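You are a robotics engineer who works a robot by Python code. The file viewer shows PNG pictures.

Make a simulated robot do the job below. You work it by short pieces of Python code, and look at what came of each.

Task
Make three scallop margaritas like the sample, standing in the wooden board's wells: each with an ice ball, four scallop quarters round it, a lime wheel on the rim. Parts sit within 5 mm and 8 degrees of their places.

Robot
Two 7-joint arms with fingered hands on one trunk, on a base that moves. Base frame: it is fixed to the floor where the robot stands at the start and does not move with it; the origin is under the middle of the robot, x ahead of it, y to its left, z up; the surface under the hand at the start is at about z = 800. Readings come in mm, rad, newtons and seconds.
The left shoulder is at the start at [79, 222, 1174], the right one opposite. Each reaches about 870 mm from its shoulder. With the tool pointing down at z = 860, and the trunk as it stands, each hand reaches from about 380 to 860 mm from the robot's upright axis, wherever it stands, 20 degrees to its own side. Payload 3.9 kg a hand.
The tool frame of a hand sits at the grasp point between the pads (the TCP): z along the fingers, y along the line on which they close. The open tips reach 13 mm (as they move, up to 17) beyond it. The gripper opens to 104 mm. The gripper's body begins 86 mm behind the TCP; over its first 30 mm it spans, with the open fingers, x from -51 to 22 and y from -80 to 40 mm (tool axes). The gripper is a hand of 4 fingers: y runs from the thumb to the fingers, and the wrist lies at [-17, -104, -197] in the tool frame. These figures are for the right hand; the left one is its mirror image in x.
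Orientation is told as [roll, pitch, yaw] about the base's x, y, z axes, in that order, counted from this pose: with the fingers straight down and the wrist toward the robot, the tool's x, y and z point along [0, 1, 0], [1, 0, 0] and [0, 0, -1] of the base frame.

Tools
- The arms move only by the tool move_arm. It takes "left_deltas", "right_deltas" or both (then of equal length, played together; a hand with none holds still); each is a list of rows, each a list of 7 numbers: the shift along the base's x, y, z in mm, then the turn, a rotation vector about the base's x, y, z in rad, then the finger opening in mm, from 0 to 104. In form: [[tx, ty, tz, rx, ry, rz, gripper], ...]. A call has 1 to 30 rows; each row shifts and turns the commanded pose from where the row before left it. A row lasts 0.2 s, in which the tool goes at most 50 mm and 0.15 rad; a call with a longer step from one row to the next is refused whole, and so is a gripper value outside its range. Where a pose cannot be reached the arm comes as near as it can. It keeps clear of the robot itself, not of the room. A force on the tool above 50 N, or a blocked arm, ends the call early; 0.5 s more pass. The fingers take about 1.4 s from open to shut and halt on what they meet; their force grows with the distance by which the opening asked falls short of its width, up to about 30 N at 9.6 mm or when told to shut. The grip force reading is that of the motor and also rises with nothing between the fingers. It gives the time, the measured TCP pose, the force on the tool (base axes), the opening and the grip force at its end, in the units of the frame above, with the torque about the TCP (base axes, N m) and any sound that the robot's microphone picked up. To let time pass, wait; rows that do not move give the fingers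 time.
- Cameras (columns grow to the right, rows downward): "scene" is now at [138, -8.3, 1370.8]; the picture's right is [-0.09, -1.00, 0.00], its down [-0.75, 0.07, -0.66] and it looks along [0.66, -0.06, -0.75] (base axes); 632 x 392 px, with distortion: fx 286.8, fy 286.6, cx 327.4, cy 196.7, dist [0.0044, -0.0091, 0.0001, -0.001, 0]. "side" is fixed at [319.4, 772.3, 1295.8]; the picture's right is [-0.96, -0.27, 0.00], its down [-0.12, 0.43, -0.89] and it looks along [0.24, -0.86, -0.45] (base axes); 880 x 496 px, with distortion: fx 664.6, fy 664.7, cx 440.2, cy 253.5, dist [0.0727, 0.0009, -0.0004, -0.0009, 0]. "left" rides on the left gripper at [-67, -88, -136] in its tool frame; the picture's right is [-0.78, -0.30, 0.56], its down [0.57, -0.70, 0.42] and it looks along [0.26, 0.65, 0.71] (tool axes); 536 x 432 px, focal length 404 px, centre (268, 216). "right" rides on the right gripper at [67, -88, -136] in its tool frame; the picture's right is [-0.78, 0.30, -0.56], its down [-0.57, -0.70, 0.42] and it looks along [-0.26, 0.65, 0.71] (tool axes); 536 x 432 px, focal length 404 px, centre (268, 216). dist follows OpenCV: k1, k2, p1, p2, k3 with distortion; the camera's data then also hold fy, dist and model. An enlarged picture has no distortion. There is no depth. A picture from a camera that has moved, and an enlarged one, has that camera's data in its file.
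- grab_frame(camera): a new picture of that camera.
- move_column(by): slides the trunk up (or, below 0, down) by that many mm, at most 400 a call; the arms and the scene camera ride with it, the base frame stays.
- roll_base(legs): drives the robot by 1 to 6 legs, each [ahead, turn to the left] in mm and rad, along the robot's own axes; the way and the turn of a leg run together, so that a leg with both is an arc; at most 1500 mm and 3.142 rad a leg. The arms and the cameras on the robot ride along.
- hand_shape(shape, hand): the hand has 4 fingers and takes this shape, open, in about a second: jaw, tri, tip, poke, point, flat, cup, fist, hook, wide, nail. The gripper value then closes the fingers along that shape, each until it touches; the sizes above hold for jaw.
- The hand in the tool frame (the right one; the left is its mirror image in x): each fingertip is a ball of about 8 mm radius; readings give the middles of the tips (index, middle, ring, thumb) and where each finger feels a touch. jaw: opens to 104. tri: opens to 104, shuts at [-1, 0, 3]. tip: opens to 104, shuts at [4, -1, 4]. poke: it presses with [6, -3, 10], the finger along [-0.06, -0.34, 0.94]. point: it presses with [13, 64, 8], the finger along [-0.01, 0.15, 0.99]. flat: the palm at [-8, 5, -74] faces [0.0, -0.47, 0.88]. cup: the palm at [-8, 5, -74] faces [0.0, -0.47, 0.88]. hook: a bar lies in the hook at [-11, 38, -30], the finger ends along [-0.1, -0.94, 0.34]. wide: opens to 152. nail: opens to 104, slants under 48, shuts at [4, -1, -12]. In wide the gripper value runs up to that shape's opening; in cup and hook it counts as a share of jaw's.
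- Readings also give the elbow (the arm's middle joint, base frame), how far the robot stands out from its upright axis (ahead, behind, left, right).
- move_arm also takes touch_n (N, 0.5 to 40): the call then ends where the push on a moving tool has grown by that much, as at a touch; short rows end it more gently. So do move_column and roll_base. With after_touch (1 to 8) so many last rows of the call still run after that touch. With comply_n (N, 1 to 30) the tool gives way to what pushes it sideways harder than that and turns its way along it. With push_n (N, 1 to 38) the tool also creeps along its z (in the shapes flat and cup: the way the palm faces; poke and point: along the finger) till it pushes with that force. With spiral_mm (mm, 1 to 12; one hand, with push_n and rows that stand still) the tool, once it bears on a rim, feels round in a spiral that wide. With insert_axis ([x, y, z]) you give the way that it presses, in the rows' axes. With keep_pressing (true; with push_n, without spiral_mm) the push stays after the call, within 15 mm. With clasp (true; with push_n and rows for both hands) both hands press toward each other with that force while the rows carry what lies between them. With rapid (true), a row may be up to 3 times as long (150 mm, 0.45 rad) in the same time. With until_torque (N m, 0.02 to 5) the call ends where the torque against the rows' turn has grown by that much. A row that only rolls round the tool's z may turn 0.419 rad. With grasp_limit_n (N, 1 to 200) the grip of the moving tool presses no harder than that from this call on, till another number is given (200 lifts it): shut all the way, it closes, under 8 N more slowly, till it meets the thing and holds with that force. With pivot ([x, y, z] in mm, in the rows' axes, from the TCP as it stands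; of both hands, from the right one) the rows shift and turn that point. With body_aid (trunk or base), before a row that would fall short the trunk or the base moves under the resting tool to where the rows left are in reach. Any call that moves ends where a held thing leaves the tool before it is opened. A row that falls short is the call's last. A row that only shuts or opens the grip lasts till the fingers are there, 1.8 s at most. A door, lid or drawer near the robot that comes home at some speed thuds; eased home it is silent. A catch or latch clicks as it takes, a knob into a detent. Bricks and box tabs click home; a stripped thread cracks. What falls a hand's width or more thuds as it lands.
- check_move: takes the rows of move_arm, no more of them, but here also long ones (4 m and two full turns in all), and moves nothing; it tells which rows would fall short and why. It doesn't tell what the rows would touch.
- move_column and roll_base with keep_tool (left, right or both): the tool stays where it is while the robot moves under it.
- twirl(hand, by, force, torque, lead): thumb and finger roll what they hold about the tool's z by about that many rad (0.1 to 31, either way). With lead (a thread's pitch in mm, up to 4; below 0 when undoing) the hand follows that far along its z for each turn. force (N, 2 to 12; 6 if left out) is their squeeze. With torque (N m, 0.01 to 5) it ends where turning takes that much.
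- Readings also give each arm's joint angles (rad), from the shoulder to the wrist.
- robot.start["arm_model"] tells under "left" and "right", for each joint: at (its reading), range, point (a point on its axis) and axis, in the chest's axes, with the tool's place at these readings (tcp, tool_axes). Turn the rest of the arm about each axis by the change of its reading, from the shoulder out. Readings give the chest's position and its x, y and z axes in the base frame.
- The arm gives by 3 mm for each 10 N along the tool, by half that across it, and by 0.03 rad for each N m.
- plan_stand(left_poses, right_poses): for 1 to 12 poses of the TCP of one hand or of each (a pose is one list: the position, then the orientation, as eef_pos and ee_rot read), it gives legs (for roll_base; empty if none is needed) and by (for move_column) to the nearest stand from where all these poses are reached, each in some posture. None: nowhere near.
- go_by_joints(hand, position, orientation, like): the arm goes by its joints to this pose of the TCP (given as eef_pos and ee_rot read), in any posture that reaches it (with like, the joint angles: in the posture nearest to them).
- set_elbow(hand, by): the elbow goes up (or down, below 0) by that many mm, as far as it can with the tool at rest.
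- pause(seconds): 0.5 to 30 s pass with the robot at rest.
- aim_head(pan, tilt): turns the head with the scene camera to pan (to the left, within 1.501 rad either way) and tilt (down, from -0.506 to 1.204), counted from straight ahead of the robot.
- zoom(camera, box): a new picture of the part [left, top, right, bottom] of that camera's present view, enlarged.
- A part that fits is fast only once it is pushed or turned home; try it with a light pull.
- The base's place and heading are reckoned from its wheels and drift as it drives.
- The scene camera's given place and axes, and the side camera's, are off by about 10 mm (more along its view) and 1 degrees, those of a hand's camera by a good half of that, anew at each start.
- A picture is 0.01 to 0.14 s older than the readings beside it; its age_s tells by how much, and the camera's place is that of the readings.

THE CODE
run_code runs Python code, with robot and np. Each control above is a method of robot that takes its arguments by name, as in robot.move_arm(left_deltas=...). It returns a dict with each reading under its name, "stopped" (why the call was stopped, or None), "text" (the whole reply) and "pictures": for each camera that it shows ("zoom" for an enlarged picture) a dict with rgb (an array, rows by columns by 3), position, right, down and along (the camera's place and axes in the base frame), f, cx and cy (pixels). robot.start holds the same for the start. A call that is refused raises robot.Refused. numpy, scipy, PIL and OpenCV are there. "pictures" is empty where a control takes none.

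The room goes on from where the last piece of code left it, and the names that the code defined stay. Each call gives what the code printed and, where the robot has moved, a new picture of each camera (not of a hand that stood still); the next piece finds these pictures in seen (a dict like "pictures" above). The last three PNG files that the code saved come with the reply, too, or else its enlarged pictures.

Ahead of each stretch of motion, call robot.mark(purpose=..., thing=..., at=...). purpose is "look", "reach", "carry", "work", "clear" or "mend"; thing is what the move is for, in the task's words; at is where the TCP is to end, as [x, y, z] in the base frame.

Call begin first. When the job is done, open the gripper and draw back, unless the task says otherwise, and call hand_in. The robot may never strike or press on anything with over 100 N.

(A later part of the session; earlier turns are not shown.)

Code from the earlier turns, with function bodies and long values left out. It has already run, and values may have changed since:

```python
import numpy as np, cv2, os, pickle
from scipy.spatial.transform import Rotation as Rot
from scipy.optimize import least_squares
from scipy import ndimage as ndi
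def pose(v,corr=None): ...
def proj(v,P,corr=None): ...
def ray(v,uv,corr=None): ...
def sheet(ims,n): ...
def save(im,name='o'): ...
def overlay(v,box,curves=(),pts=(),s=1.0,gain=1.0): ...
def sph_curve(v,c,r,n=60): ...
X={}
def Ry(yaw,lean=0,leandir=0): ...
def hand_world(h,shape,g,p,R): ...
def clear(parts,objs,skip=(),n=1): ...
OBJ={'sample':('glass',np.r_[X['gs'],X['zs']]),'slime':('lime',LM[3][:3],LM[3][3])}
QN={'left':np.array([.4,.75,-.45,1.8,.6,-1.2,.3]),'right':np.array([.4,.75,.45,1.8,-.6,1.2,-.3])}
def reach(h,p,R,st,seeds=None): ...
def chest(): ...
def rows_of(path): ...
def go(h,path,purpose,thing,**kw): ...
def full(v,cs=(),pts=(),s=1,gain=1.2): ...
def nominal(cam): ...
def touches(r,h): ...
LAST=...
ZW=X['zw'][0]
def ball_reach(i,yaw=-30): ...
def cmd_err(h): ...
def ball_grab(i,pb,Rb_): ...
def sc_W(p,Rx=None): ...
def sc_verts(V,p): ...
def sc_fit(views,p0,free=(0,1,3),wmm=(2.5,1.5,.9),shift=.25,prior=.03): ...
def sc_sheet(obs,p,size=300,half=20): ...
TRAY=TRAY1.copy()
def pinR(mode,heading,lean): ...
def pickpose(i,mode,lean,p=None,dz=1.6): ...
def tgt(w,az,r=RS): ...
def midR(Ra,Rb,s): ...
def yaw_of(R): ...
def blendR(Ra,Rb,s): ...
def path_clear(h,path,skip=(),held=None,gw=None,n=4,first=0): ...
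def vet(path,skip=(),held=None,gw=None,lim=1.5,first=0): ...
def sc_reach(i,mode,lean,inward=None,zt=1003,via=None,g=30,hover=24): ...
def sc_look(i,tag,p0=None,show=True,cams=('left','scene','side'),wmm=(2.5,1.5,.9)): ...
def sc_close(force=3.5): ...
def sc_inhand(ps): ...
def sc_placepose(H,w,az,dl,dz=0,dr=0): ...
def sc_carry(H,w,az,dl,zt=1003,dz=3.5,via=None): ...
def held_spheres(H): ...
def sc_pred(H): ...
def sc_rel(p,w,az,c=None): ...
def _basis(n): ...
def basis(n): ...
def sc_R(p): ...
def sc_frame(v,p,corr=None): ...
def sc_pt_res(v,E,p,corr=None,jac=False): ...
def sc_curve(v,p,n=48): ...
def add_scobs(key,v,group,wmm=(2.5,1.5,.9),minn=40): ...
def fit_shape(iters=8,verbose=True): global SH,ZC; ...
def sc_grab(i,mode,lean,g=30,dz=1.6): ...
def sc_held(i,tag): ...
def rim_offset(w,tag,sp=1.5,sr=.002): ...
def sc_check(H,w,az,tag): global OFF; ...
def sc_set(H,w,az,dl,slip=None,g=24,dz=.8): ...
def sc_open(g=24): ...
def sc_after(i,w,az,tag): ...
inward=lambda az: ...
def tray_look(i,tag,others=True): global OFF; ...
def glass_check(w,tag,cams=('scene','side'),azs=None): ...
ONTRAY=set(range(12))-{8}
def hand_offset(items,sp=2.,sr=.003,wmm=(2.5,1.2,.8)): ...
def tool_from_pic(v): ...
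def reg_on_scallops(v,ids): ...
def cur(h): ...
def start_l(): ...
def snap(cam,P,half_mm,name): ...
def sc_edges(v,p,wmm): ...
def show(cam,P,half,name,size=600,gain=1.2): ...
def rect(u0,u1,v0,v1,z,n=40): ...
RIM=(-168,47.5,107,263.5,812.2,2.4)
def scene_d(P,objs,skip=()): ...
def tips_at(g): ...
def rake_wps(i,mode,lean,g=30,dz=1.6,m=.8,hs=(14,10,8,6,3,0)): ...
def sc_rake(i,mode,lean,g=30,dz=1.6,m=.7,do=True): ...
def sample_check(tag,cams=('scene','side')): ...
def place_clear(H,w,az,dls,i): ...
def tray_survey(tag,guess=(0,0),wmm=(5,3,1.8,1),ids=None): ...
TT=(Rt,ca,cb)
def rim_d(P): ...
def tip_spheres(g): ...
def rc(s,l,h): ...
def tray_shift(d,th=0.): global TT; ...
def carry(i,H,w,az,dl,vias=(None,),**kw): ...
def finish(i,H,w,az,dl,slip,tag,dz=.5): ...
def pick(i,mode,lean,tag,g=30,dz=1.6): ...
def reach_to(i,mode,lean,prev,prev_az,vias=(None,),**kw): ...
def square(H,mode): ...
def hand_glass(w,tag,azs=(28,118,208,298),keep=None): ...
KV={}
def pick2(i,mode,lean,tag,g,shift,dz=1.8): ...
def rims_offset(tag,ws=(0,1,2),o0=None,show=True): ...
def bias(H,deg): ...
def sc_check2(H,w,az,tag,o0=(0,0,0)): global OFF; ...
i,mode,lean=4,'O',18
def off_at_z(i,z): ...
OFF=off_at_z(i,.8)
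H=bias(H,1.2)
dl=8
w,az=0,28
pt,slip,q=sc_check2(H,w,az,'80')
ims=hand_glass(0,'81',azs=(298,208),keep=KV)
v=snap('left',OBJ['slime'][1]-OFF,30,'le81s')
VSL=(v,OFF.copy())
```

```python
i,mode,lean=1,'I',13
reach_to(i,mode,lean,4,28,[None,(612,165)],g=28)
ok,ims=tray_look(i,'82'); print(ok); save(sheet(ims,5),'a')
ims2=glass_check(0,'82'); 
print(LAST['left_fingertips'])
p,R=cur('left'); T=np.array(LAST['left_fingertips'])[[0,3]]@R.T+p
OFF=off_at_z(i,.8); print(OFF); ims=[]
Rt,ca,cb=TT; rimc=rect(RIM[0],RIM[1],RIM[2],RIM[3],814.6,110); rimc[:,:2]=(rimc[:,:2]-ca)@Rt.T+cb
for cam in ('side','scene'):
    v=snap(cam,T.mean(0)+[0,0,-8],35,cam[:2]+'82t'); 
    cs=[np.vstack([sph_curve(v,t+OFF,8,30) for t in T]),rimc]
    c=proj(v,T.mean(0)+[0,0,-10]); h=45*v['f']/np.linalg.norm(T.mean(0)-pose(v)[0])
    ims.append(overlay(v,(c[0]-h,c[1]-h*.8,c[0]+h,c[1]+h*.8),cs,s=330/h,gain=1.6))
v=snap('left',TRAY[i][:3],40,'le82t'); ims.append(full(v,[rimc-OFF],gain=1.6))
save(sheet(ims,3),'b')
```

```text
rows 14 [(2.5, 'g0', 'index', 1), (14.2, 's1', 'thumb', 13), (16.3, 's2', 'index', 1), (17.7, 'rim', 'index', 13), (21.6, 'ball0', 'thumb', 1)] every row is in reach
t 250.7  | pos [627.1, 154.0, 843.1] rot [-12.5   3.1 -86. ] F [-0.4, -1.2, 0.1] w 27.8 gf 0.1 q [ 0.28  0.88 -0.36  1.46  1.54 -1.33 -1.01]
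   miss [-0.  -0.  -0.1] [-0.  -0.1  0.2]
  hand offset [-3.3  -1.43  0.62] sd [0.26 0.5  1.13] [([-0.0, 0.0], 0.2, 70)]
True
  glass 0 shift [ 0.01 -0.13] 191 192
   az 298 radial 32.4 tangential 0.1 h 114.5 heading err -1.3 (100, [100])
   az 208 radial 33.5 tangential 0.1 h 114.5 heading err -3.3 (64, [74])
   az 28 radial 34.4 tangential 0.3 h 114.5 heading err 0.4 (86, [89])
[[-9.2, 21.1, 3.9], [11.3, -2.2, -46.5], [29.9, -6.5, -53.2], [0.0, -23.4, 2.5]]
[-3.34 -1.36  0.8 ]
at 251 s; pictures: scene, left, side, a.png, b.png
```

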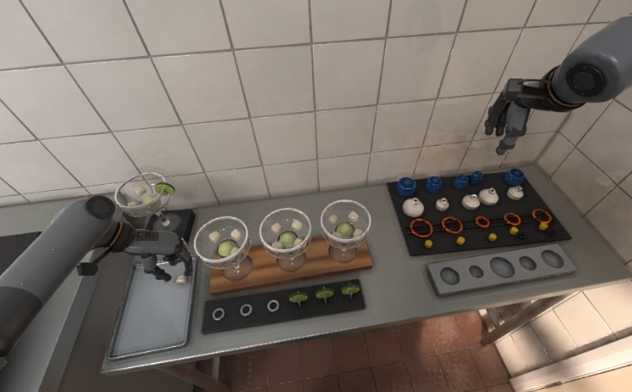

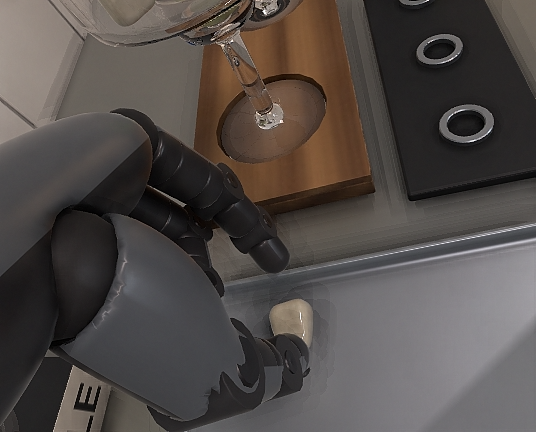

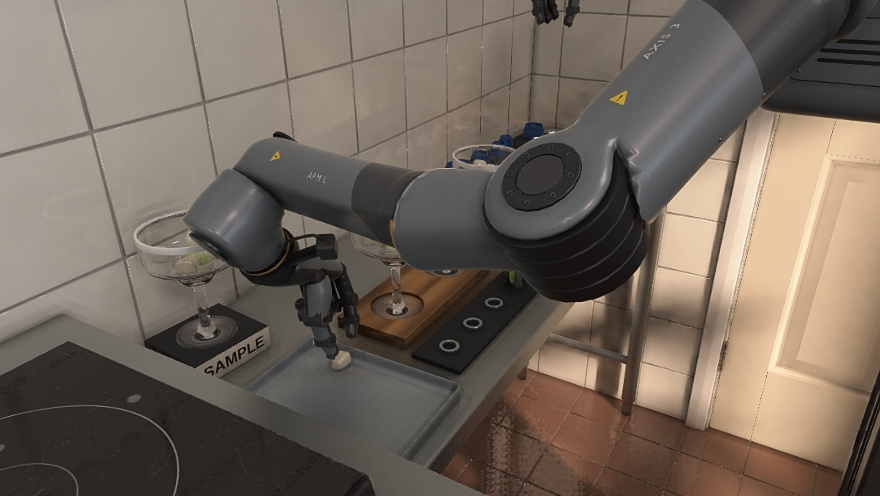

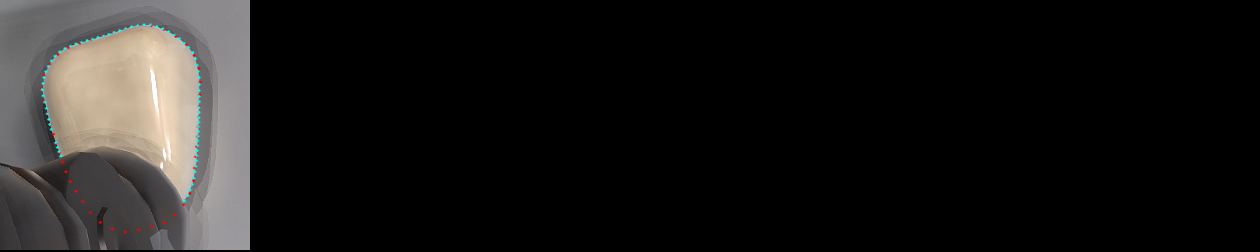

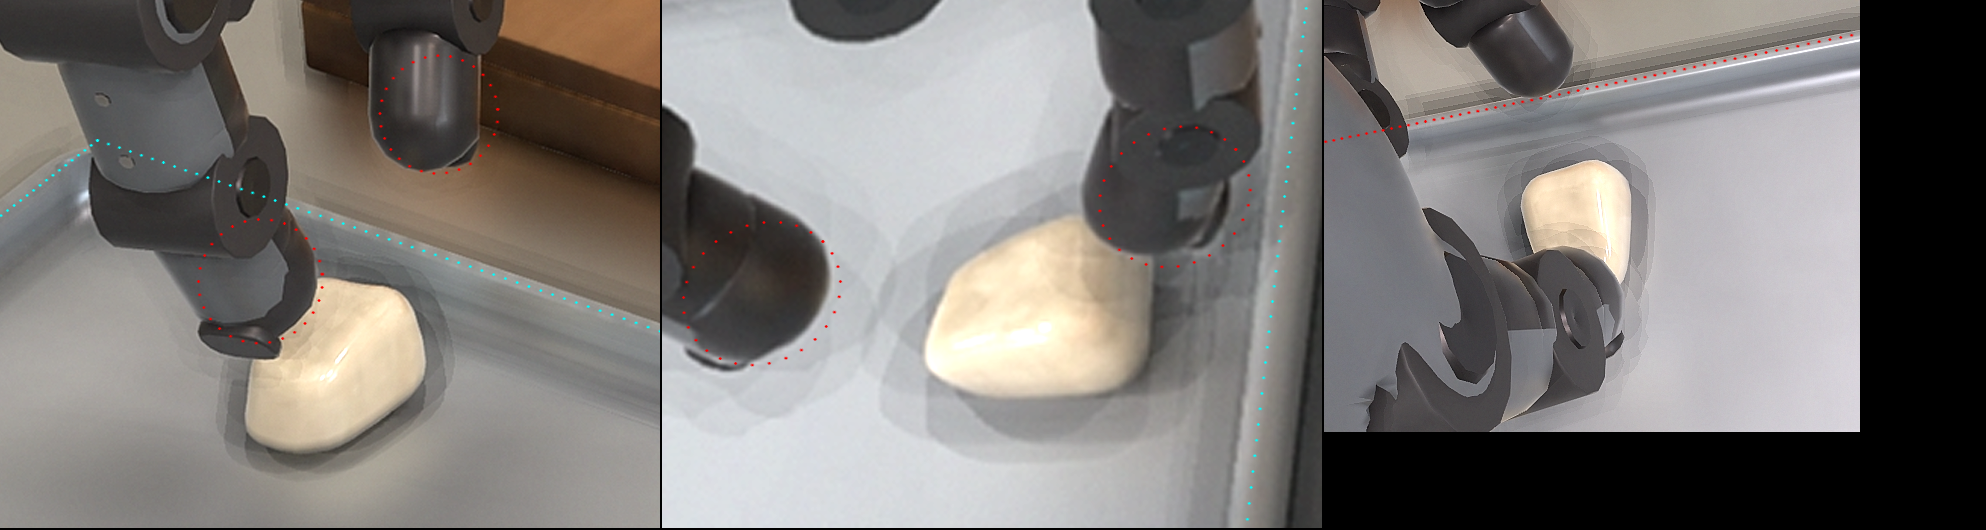

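```python
OFF=np.array([-3.0,-.8,.8])
path,sp=sc_rake(i,mode,lean,g=28,dz=1.9,m=1.3,do=False); print(np.array(rows_of(path))[:,:3].round(2)); print(path_clear('left',[(p+OFF,R,g) for p,R,g in path],['s1'],n=4))
r=go('left',path,'reach','scallop quarter',touch_n=4); touches(r,'left')
F=np.array(LAST['left_force']); assert not r['stopped'] and np.abs(F).max()<3, F
TRAY[i]=sp.copy()
sc_close()
H,ph,q,ims=sc_held(i,'83'); save(np.hstack([i_[:398,:398] for i_ in ims]),'a'); ONTRAY.discard(i)
place_clear(H,0,118,(5,7,9),i)
```

```text
rake [[4.2, 7.8], [4.9, 7.0], [5.6, 6.8], [6.3, 6.0], [7.0, 5.0], [7.7, 4.0], [8.4, 3.2], [9.1, 2.2], [9.8, 0.0]]
[[ 0.54  0.72 -2.4 ]
 [ 0.95  1.25 -4.2 ]
 [ 0.95  1.25 -4.2 ]
 [ 0.95  1.25 -4.2 ]
 [ 0.72  2.52 -3.35]
 [ 0.46  2.65 -3.58]
 [ 0.14  0.8  -2.42]]
[(1.8, 'tray', 'index', 6), (3.1, 'rim', 'index', 6), (7.4, 'table', 'index', 6), (36.7, 'sample', 'palm', 3)]
t 252.6  | pos [632.5, 163.9, 818.3] rot [-12.5   3.1 -85.9] F [0.1, 0.4, -0.1] w 27.8 gf 0.1 q [ 0.3   0.84 -0.37  1.35  1.53 -1.32 -1.09]
   miss [ 0.3 -0.2  0.4] [-0.  -0.1  0.2]
   tips [[-9.2, 21.1, 3.9], [11.3, -2.2, -46.5], [29.9, -6.5, -53.2], [0.0, -23.4, 2.5]] []
t 253.7  | pos [632.6, 164.0, 818.7] rot [-12.5   3.1 -85.9] F [0.1, 0.3, 1.9] w 13.7 gf 3.5 q [ 0.3   0.84 -0.37  1.35  1.53 -1.32 -1.09]
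   tips [[-7.0, 14.6, 4.9], [12.1, -3.0, -49.5], [30.3, -7.5, -58.2], [0.3, -17.8, 2.9]] ['left_touch: [[-7.0, 9.2, 4.8], -, -, [-1.6, -12.5, 4.2]]']
  moved by [-0.81 -0.23] turned -1.5 (52, [63]) | free fit [-0.8  -0.27 -0.16] -1.8 [-0.4  1.2]
  in hand [-2.68 -2.21  6.09]
   side [-0.05  0.77] 1.4 (53, [54])
   scene [0.29 0.83] 2.0 (66, [70])
  dl 5 yaw -138.0 [[(2.0, 'g0', 'index'), (10.6, 's7', 'index'), (13.0, 's2', 'ring')], [(1.4, 'g0', 'index'), (10.4, 's7', 'index'), (13.0, 's2', 'ring')]]
  dl 7 yaw -138.0 [[(2.6, 'g0', 'index'), (9.9, 's7', 'index'), (11.1, 's2', 'ring')], [(1.9, 'g0', 'index'), (9.7, 's7', 'index'), (11.1, 's2', 'ring')]]
  dl 9 yaw -138.0 [[(3.2, 'g0', 'index'), (9.1, 's2', 'ring'), (9.1, 's7', 'index')], [(2.5, 'g0', 'index'), (8.9, 's7', 'index'), (9.1, 's2', 'ring')]]
at 254 s; pictures: scene, left, side, a.png
```

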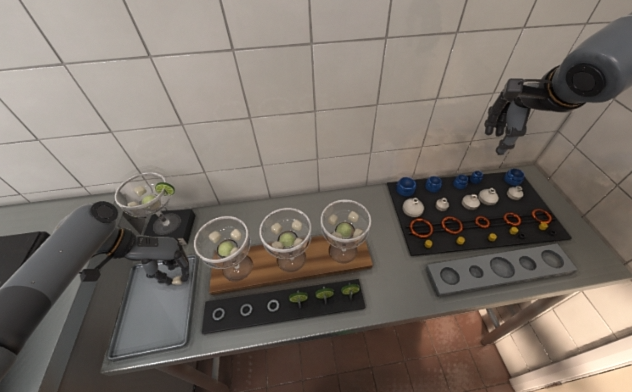

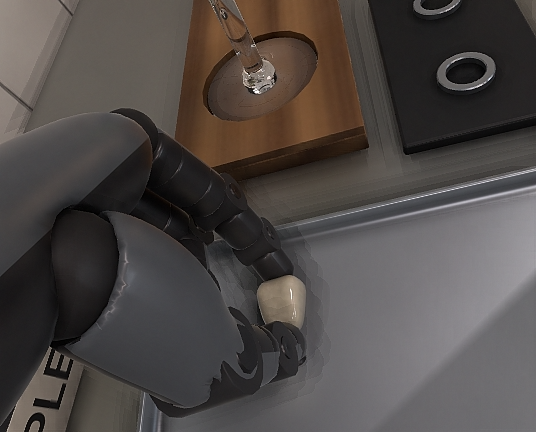

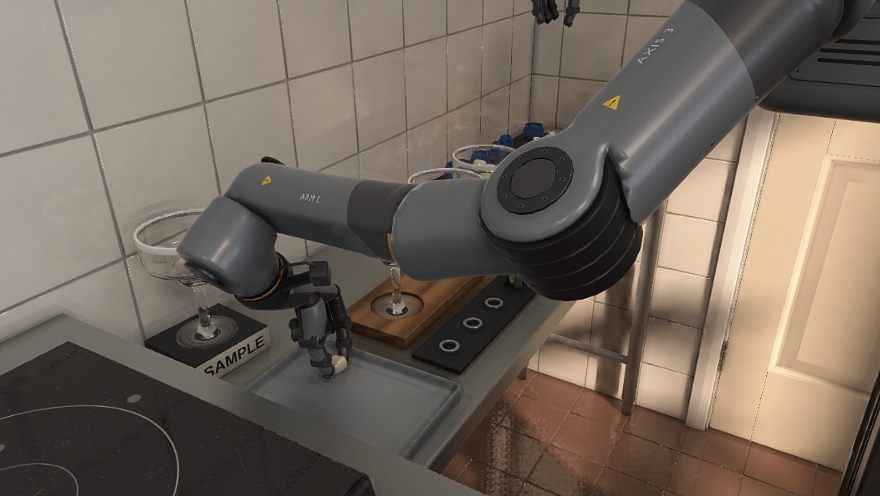

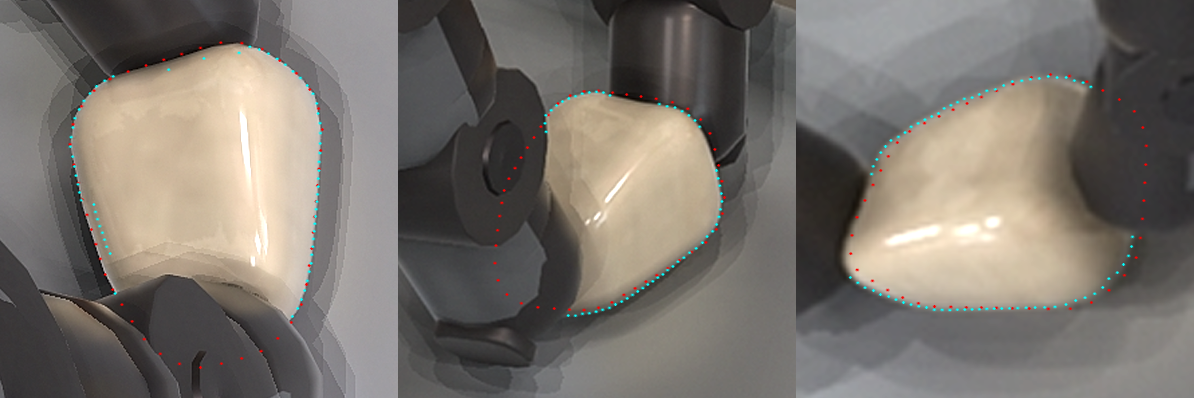

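```python
H=bias(H,1.6)
dl=8; w,az=0,118
carry(i,H,w,az,dl,[None,(620,160)])
pt,slip,q=sc_check2(H,w,az,'84')
```

```text
rows 17 [(2.8, 'g0', 'held', 16), (3.0, 'g0', 'index', 16), (7.9, 'ball0', 'held', 16), (11.7, 's7', 'index', 16), (13.1, 's2', 'ring', 16)] every row is in reach
t 257.5  | pos [583.9, 48.1, 935.7] rot [ -20.3    4.9 -139.5] F [0.7, 0.2, -0.6] w 12.6 gf 3.5 q [ 0.82  0.83 -0.87  1.47  1.76 -1.75 -1.28]
   miss [ 0.1  0.1 -0.4] [-0.   0.1  0.1]
  one rim [-2.21  0.16 -2.64] 54 64
  rims offset [-2.4   0.29 -2.16] 128 160 [(0, 10), (0, 49), (0, 28), (0, 45), (1, 28)]
  slip [0.55 0.39 0.1 ] [-0.8  0.   4.1] (52, [68])
  predicted: radial 33.9 tangential 1.9 h 115.7 heading err 0.1 roll [8.  0.1]
at 258 s; pictures: scene, left, side, a.png
```

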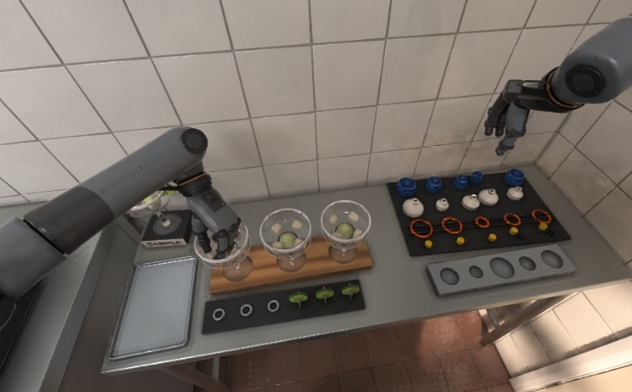

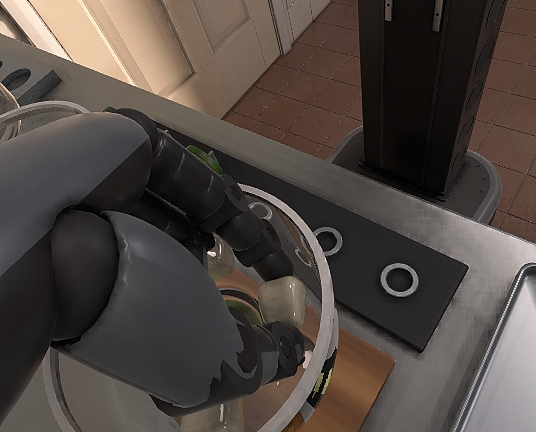

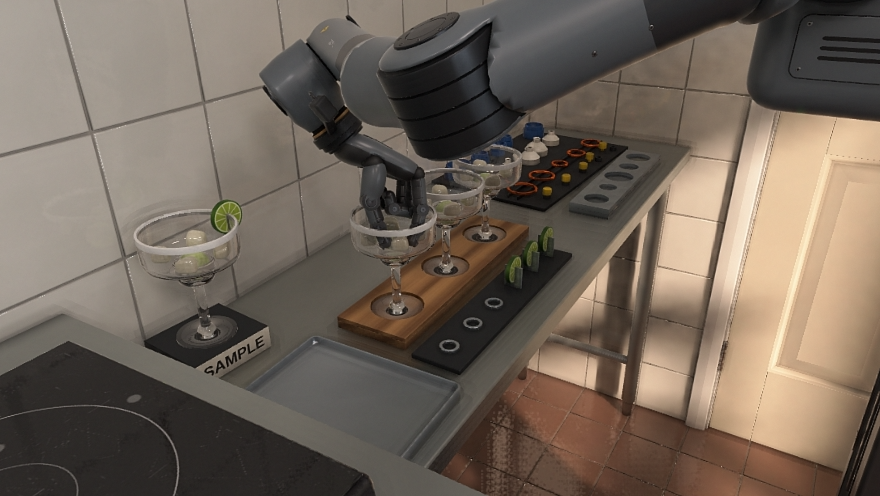

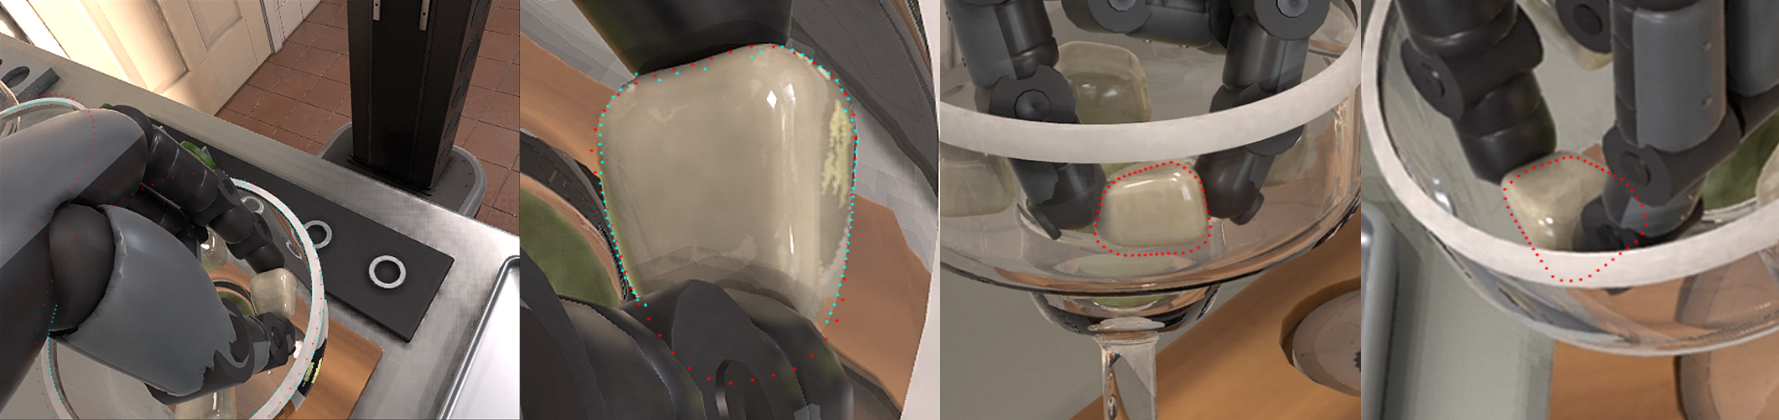

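```python
vs=[snap(c,pt[:3],24,c[:2]+'84f') for c in ('side','scene')]
p0=pt.copy(); p0[2]+=1.8
p,q,obs=sc_fit(vs,p0,free=(0,1,2),shift=.05,wmm=(2,1.2,.8),prior=.05); print((p-pt)[:3],q,sc_rel(p,w,az)); save(sheet(sc_sheet(obs,p,400,20),2),'b')
d=(p-pt)[:3]; assert q[0]>60 and np.abs(d).max()<3.5
OFF=OFF+d*[.7,.7,1]
finish(i,H,w,az,dl,slip*0,'85',dz=.8)
```

```text
[ 0.28 -0.65  1.35] (101, [88, 46]) radial 33.2 tangential 1.9 h 117.1 heading err 0.1
  last step [ 2.1   0.09 -1.47]
t 258.2  | pos [585.2, 47.5, 933.0] rot [ -20.3    4.9 -139.5] F [0.6, 0.7, -0.4] w 12.6 gf 3.6 q [ 0.82  0.83 -0.88  1.46  1.76 -1.75 -1.29]
  at release: radial 32.2 tangential -0.3 h 115.6 heading err 0.1
t 259.7  | pos [585.2, 47.3, 933.2] rot [ -20.3    4.9 -139.5] F [0.3, 0.6, 0.4] w 24.2 gf 0.1 q [ 0.82  0.83 -0.88  1.46  1.76 -1.75 -1.29]
   tips [[-7.9, 19.0, 4.2], [10.4, -3.9, -46.2], [30.4, -7.6, -54.3], [0.5, -21.1, 3.4]] []
  placed: radial 34.0 tangential -0.5 h 114.5 heading err -3.2 (70, [86])
at 260 s; pictures: scene, left, side, b.png, a.png
```

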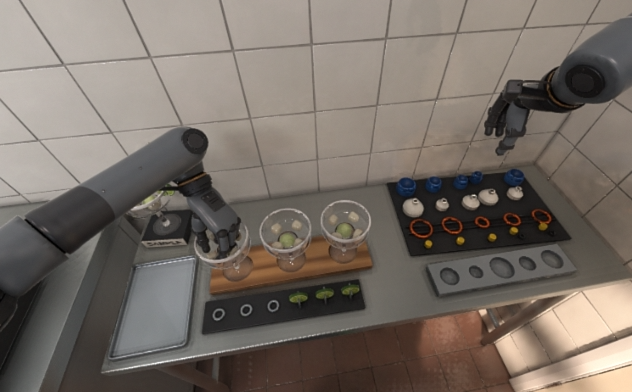

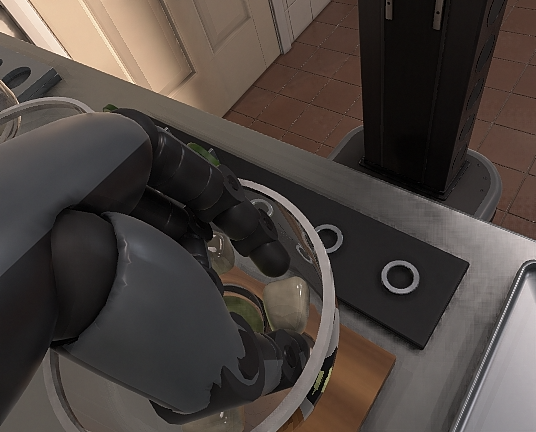

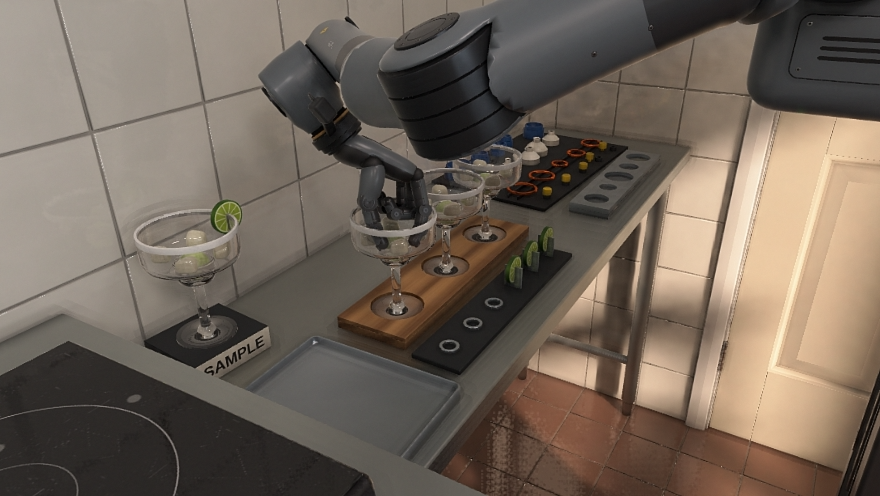

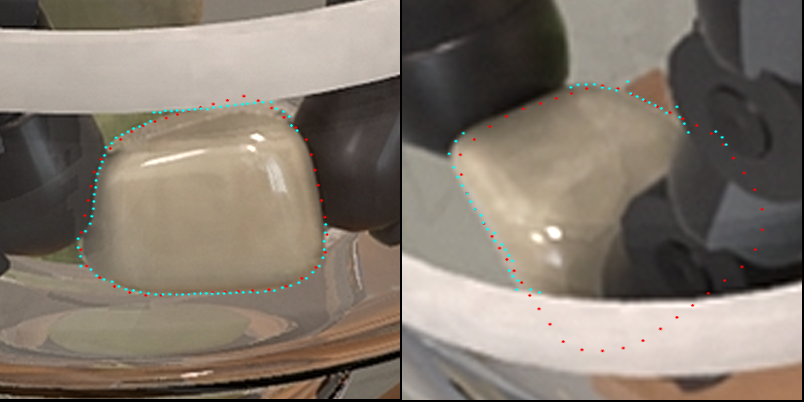

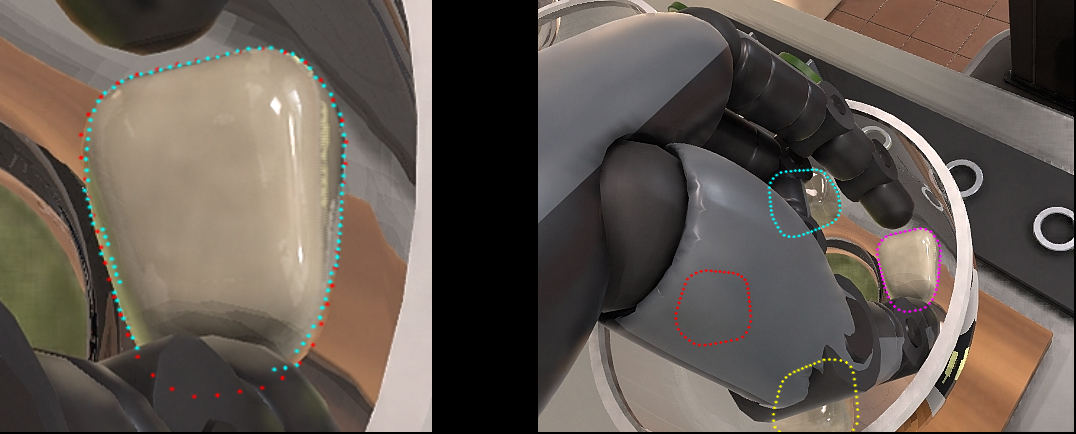

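```python
print({k:np.round(v,2).tolist() for k,v in X.items() if 'lime' in k or k in('gs','zs','lr','lt','slime')}); print(list(X))
print([ (k,OBJ[k]) for k in OBJ if 'lime' in k])
c=np.array(X['lime1'][:3])
v1=snap('scene',c,70,'sc86'); v2=snap('side',c,45,'si86')
save(full(v1,s=2,gain=1.5),'a'); save(full(v2,s=1.6,gain=1.6),'b')
save(full(VSL[0],s=2,gain=1.2),'c')
```

```text
{'zs': [832.75], 'gs': [796.45, 170.31], 'lime0': [453.95, -89.32, 839.08, -15.47], 'lime1': [437.99, -147.1, 839.14, -15.63], 'lime2': [422.04, -204.96, 839.1, -15.56]}
['bBL', 'bBR', 'bFL', 'bFR', 'sBL', 'sBR', 'sBRb', 'sFL', 'sFLb', 'sFR', 'sFRb', 't1', 't2', 't3', 'c_scene', 'c_side', 'c_left', 'c_right', 'zb', 'zs', 'zt', 'w0', 'w1', 'w2', 'ball0', 'ball1', 'ball2', 'g0', 'g1', 'g2', 'gs', 'H', 'Ri', 'Rw', 'Rb', 'Rf', 'Ro', 'eA', 'eB', 'eC', 'eD', 't0', 'odo', 'Rt', 'dv_S2', 'dv_L2', 'dv_R2', 'dv_S0', 'dv_L0', 'dv_R0', 'g2_old50', 'dv_S3', 'dv_R3', 'dv_R4', 'g2_old54', 'zw', 'g2b', 'g1b', 'g0b', 'dv_L22', 'dv_S22', 'lime0', 'lime1', 'lime2', 'Rp']
[('slime', ('lime', array([778.42, 119.03, 973.4 ]), np.float64(-0.3524672869391646))), ('lime0', ('lime', array([453.95, -89.32, 839.08]), np.float64(-0.27002838067332635))), ('lime1', ('lime', array([ 437.99, -147.1 ,  839.14]), np.float64(-0.27271655626122715))), ('lime2', ('lime', array([ 422.04, -204.96,  839.1 ]), np.float64(-0.27154215044168967)))]
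at 260 s; pictures: a.png, b.png, c.png
```

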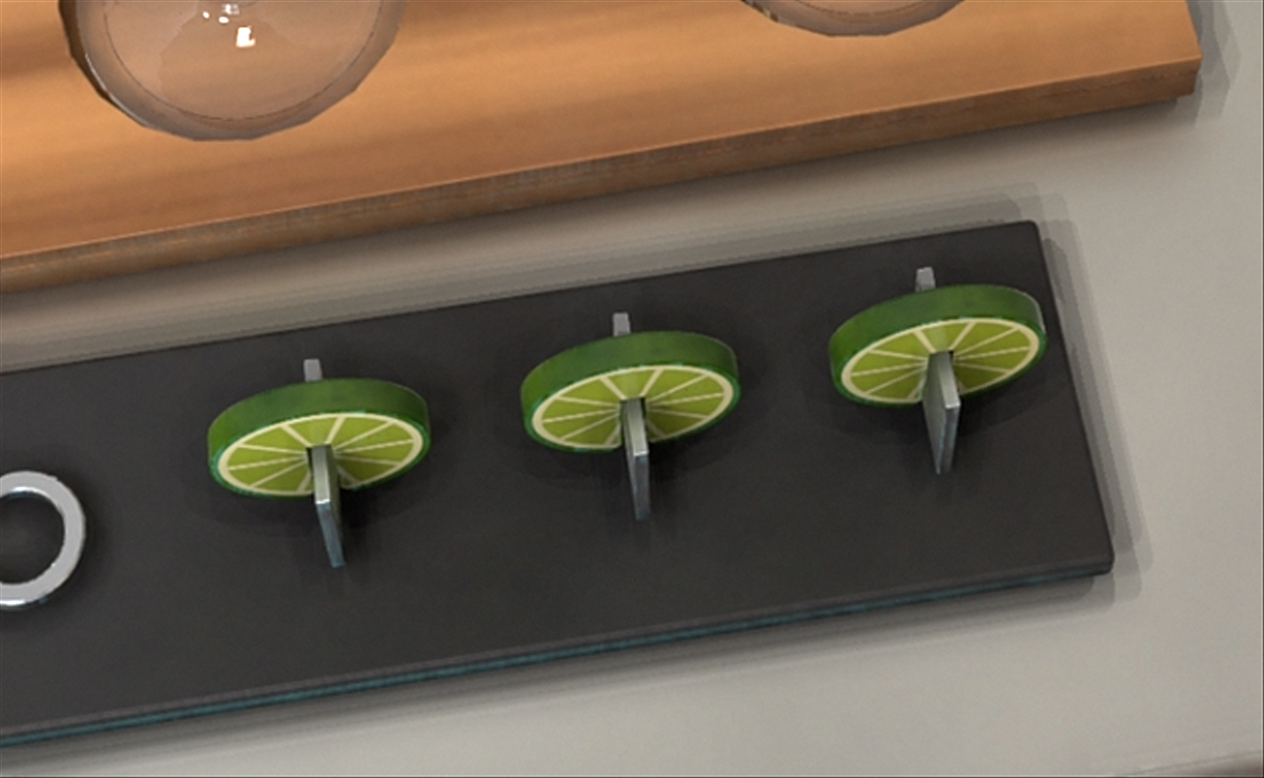

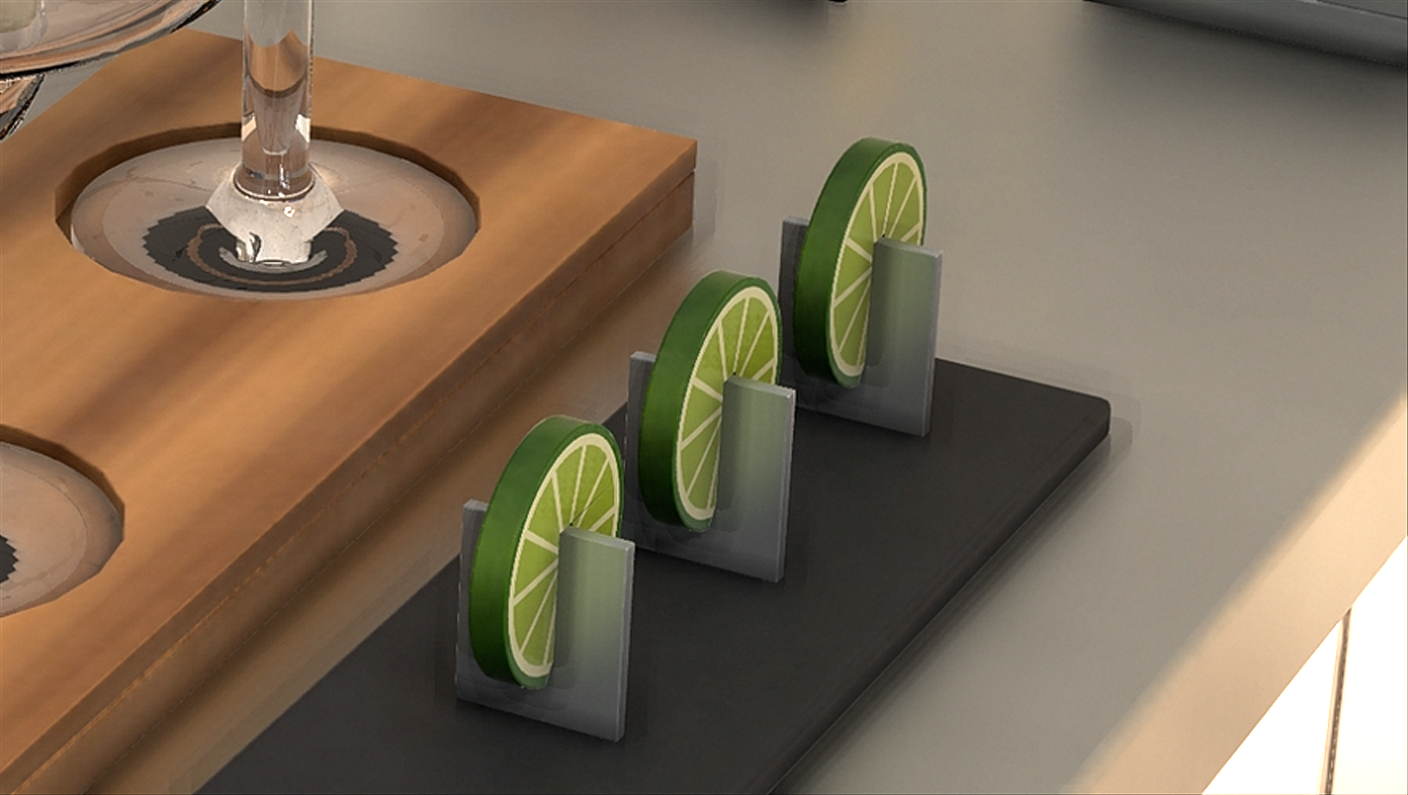

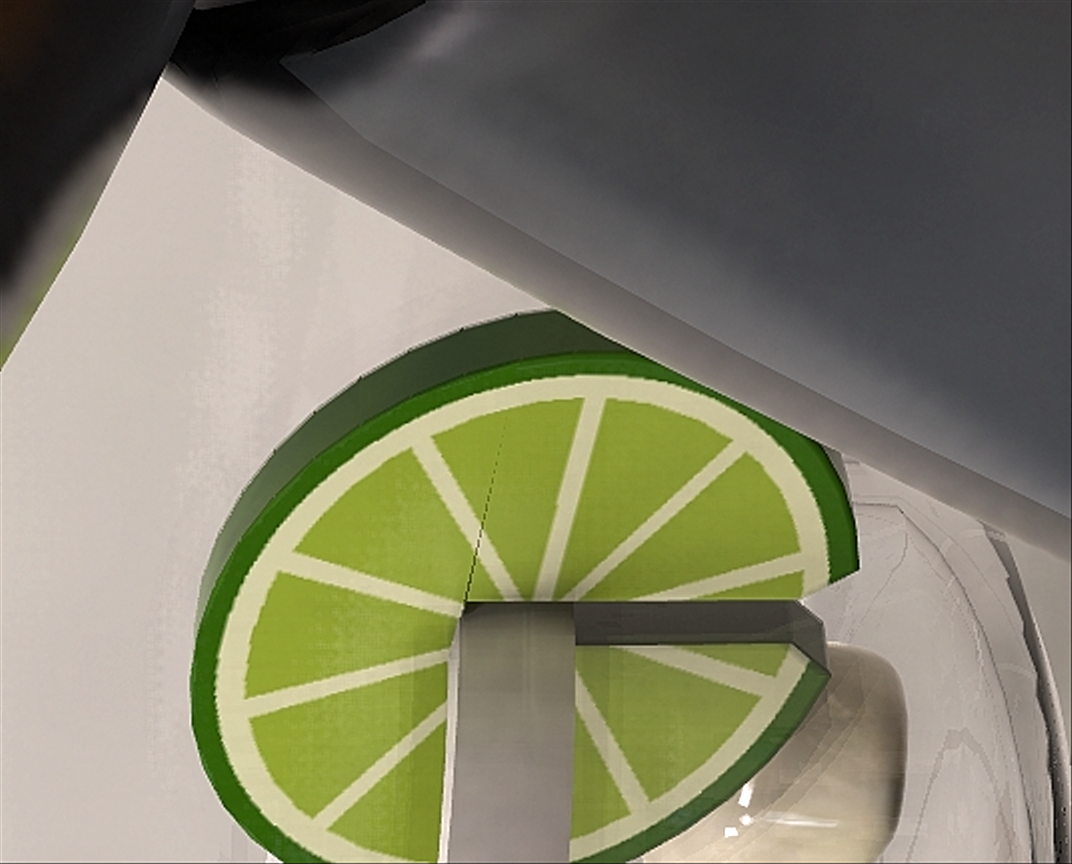

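```python
print(X['Rp'])
PL=np.array([-3.7,-1.3,3.7]); LSK=9.
def lime_pick(k,lean=4,up=16.,c=None):
    c=np.array(X['lime%d'%k] if c is None else c,float); R=Ry(c[3]+LSK,lean,c[3]+180); return c[:3]+[0,0,up]-R@PL,R
def lime_tgt(w,az=-107.,r=54.4,h=140.7): return np.r_[X['g%db'%w]+r*np.array([np.cos(np.radians(az)),np.sin(np.radians(az))]),ZW+h,az+90]
st=chest()
for k in range(3):
    for lean in (0,4,8):
        pp,Rp=lime_pick(k,lean); q_,e_,mm=reach('left',pp,Rp,st,[np.array(LAST['left_joint angles']),QN['left']])
        res=[clear(hand_world('left','tip',24,pp+[0,0,h],Rp),OBJ,['lime%d'%k],2) for h in (0,30,60,100)]
        print(k,lean,pp.round(),res,round(e_),round(mm,2),q_.round(2))
    pp,Rp=lime_pick(k,4,c=lime_tgt(k)); q_,e_,mm=reach('left',pp,Rp,st,[np.array(LAST['left_joint angles']),QN['left']]); print('   place',pp.round(),clear(hand_world('left','tip',24,pp,Rp),OBJ,[],3),round(e_),round(mm,2),q_.round(2))
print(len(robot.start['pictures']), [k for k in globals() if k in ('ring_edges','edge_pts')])
```

```text
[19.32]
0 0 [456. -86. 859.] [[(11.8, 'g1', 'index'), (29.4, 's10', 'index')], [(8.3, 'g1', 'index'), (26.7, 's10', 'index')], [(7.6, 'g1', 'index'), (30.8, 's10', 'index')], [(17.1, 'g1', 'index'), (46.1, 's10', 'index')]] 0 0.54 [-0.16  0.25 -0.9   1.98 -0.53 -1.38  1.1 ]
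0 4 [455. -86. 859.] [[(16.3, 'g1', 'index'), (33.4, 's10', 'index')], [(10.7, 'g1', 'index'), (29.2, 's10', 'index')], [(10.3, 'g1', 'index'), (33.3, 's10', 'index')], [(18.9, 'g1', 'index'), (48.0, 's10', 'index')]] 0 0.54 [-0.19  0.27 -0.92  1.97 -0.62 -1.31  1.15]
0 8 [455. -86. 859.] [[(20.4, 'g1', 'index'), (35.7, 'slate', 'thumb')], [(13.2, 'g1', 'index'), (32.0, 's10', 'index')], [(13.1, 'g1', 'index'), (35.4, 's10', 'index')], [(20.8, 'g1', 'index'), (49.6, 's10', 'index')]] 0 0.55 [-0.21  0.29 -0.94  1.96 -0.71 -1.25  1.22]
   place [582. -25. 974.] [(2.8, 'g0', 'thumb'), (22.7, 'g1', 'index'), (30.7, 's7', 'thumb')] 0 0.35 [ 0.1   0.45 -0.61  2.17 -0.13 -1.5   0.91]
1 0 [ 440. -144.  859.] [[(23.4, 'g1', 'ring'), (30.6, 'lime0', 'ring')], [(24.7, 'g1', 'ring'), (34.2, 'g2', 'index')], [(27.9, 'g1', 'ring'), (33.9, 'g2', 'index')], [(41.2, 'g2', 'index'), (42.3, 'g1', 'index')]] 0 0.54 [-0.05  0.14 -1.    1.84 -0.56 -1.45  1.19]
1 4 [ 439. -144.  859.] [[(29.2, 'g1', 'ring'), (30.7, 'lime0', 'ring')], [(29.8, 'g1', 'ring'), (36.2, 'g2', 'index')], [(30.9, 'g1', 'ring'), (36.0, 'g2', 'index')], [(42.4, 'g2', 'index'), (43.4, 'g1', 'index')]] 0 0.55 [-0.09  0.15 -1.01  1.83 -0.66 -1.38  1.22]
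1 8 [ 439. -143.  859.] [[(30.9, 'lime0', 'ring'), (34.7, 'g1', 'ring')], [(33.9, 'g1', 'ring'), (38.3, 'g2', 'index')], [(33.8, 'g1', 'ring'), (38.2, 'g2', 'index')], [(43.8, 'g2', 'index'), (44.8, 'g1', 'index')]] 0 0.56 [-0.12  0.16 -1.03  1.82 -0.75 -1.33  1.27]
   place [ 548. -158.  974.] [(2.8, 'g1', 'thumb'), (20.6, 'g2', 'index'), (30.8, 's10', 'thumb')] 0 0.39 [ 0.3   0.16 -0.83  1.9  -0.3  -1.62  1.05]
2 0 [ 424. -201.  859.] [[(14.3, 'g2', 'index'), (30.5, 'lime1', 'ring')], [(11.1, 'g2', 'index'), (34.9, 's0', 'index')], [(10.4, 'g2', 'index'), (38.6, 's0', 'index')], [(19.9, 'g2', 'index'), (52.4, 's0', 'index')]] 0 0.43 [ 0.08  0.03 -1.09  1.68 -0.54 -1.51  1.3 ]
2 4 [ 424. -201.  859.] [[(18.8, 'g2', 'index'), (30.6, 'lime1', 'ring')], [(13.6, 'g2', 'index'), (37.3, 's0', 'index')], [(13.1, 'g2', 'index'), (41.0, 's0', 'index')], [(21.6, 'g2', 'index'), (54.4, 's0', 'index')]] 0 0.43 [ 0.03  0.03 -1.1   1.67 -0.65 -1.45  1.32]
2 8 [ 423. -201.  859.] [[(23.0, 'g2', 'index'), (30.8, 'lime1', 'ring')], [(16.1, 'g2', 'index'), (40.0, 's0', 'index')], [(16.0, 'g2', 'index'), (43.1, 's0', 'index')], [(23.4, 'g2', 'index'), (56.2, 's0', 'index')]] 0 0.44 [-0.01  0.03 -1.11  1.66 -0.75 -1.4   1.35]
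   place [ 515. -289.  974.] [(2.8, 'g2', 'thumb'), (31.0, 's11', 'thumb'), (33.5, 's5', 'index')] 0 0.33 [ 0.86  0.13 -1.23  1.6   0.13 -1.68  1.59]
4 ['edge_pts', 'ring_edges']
at 260 s; pictures: none, as the robot has not moved
```

```python
src='''
RR=18.5
def lm_R(p): return Rot.from_euler('ZYX',[p[3],-p[4],p[5]]).as_matrix()
def lm_side(v,p): return np.sign((pose(v)[0]-p[:3])@lm_R(p)[:,0])
def lm_pts(p,yz,sd): yz=np.asarray(yz,float); return p[:3]+np.concatenate([np.full(yz.shape[:-1]+(1,),3.5*sd),yz],-1)@lm_R(p).T
def lm_back(v,E,p,sd):
    R=lm_R(p); t,d=ray(v,E); t=(t-p[:3])@R; d=d@R; return (t+d*((3.5*sd-t[0])/d[:,0])[:,None])[:,1:]
def lm_find(v,p,w):
    sd=lm_side(v,p); im=v['rgb'].astype(np.float32); px=v['f']/np.linalg.norm(p[:3]-pose(v)[0]); im=cv2.GaussianBlur(im,(0,0),max(.5,px*.06)); Hh,Ww=im.shape[:2]
    def smp(yz):
        q=proj(v,lm_pts(p,yz,sd)); return np.stack([ndi.map_coordinates(im[...,j],[q[...,1],q[...,0]],order=1,mode='constant') for j in range(3)],-1)
    s=np.arange(-w-2,w+2.001,.05); k=30; out=[]
    def ridge(o,n,kind,a):
        t=np.array([-n[1],n[0]]); pr=smp(o+s[:,None,None]*n+np.linspace(-.3,.3,3)[None,:,None]*t).mean(1)+4
        pale=pr[:,2]/pr[:,1]; B=pr[:,2]; i=np.arange(k,len(s)-k); hw=12 if kind==0 else 8
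        Bs=ndi.uniform_filter1d(B,hw*2); sc=(Bs[i]-np.maximum(B[i-k],B[i+k]))/Bs[i]
        ok=(pale[i-k]<.62)&(pr[i-k,1]>pr[i-k,0]*1.02)&(pr[i+k,1]>pr[i+k,0]*1.02)&(pale[i+k]<.8)&(pale[i]>.5)&(pr[i,1]>pr[i+k,1])
        sc=np.where(ok,sc,0)*np.exp(-.5*(s[i]/w/1.5)**2)
        if sc.max()<.22: return
        j=i[np.argmax(sc)]; seg=B[j-k:j+k+1]; pk=seg[k-8:k+9].max(); l=seg[:k+1][::-1]<(pk+seg[0])/2; r=seg[k:]<(pk+seg[-1])/2
        if not(l.any() and r.any()): return
        m=s[j]+(np.argmax(r)-np.argmax(l))*.025; out.append(np.r_[proj(v,lm_pts(p,o+m*n,sd)),kind,a])
    for a in np.radians(np.arange(-162,163,4.5)):
        if abs((np.degrees(a)%36)-18)<4: continue
        e=np.array([np.sin(a),np.cos(a)]); ridge(e*RR,e,0,a)
    for a in np.radians(np.arange(-162,163,36)):
        e=np.array([np.sin(a),np.cos(a)])
        for r in (10,11.5,13,14.5): ridge(e*r,np.array([e[1],-e[0]]),1,a)
    return np.array(out).reshape(-1,4),sd,px
def lm_res(v,E,p,sd,px,rr=None):
    def f(q):
        yz=lm_back(v,q,p,sd); return np.where(E[:,2]==0,np.linalg.norm(yz,axis=1)-(rr or RR),yz[:,0]*np.cos(E[:,3])-yz[:,1]*np.sin(E[:,3]))
    a=f(E[:,:2]); return a/np.hypot(f(E[:,:2]+[.5,0])-a,f(E[:,:2]+[0,.5])-a)/2/px
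def lm_fit(views,p0,free=range(6),wmm=(3.5,2,1.2),prior=(3,3,3,.15,.15,.15),shift=.01):
    p=np.array(p0,float); p0=p.copy(); free=list(free); sc=np.array(prior)[free]; sh=np.zeros((len(views),2))
    for w in wmm:
        obs=[(v,)+lm_find(v,p,w) for v in views]
        def f(x):
            q=p.copy(); q[free]=x[:len(free)]; S=x[len(free):].reshape(-1,2)
            r=np.concatenate([lm_res(v,E+np.r_[S[j]*px,0,0],q,sd,px) for j,(v,E,sd,px) in enumerate(obs) if len(E)]+[np.zeros(0)]); fs=.15*w
            return np.r_[np.sign(r)*fs*np.sqrt(np.log1p((r/fs)**2))/.2,(q-p0)[free]/sc,S.ravel()/shift]
        s=least_squares(f,np.r_[p[free],sh.ravel()],x_scale=np.r_[sc,np.ones(sh.size)*shift]); p[free]=s.x[:len(free)]; sh=s.x[len(free):].reshape(-1,2)
    n=sum(len(o[1]) for o in obs); C=np.linalg.inv(s.jac.T@s.jac); sdv=np.sqrt(np.diag(C))[:len(free)]
    return p,dict(n=[len(o[1]) for o in obs],rms=round(float(np.sqrt(np.mean(s.fun[:n]**2))*.2),3) if n else None,sd=np.round(sdv*np.array([1,1,1,57.3,57.3,57.3])[free],1).tolist()),obs
def lm_curves(v,p):
    sd=lm_side(v,p); a=np.linspace(-2.9,2.9,60); ring=np.stack([np.sin(a),np.cos(a)],1)
    slit=np.array([(y,z) for y in (-2.25,2.25) for z in np.linspace(-17.5,4.5,12)])
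    return [np.vstack([lm_pts(p,ring*21,sd),lm_pts(p,slit,sd),lm_pts(p,ring[::2]*21,-sd)])]
def lm_sheet(obs,p,size=420,half=28,extra=()):
    ims=[]
    for v,E,sd,px in obs:
        c=proj(v,p[:3]); h=half*px; ims.append(overlay(v,(c[0]-h,c[1]-h,c[0]+h,c[1]+h),lm_curves(v,p)+[E[:,:2] if len(E) else np.zeros((1,2))]+list(extra),s=size/2/h,gain=1.4))
    return ims
def lm_str(p): return '%s yaw %.1f tilt %.1f roll %.1f'%(p[:3].round(2),*np.degrees(p[3:]))
'''
open('lib13.py','w').write(src); exec(src)
LM={}; ims=[]
for k in range(3):
    c=np.array(X['lime%d'%k],float); p0=np.r_[c[:3],np.radians(c[3]),0,0]
    vs=[snap(cam,p0[:3],28,cam[:2]+'86_%d'%k) for cam in ('scene','side')]
    p,q,obs=lm_fit(vs,p0,shift=.3); print(k,lm_str(p),(p-p0)[:3],q); LM[k]=p; ims+=lm_sheet(obs,p,320)
    print('   ring radius',[round(float(np.median(np.linalg.norm(lm_back(v,E[E[:,2]==0,:2],p,sd),axis=1))),2) for v,E,sd,px in obs])
save(sheet(ims,6),'a')
p0=np.r_[OBJ['slime'][1],OBJ['slime'][2],0,0]; vs=[snap('side',p0[:3],28,'si86s')]
vh=VSL[0]; p,q,obs=lm_fit([vh],p0-np.r_[VSL[1],0,0,0]); p[:3]+=VSL[1]; print('sample hand',lm_str(p),q); ims=lm_sheet(obs,p-np.r_[VSL[1],0,0,0])
p,q,obs=lm_fit(vs,p0); print('sample side',lm_str(p),q); ims+=lm_sheet(obs,p); save(sheet(ims,2),'b')
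```

```text
0 [453.97 -89.13 839.12] yaw -15.4 tilt 0.1 roll 0.1 [0.02 0.19 0.04] {'n': [99, 82], 'rms': 0.05, 'sd': [0.2, 0.3, 0.4, 0.1, 0.1, 0.2]}
   ring radius [18.53, 18.32]
1 [ 437.98 -146.91  839.13] yaw -15.4 tilt 0.1 roll -0.0 [-0.02  0.19 -0.02] {'n': [99, 79], 'rms': 0.052, 'sd': [0.2, 0.3, 0.4, 0.1, 0.1, 0.2]}
   ring radius [18.48, 18.42]
2 [ 422.04 -204.77  839.11] yaw -15.5 tilt 0.1 roll -0.1 [0.   0.2  0.01] {'n': [77, 50], 'rms': 0.058, 'sd': [0.2, 0.3, 0.4, 0.1, 0.1, 0.3]}
   ring radius [18.5, 18.34]
sample hand [781.33 120.16 973.3 ] yaw -19.4 tilt 0.8 roll 0.3 {'n': [88], 'rms': 0.105, 'sd': [0.6, 0.2, 0.1, 0.3, 0.3, 0.2]}
sample side [780.81 115.25 971.57] yaw -20.4 tilt 0.4 roll -0.3 {'n': [88], 'rms': 0.032, 'sd': [0.9, 1.3, 0.6, 0.2, 0.3, 0.2]}
at 260 s; pictures: a.png, b.png
```

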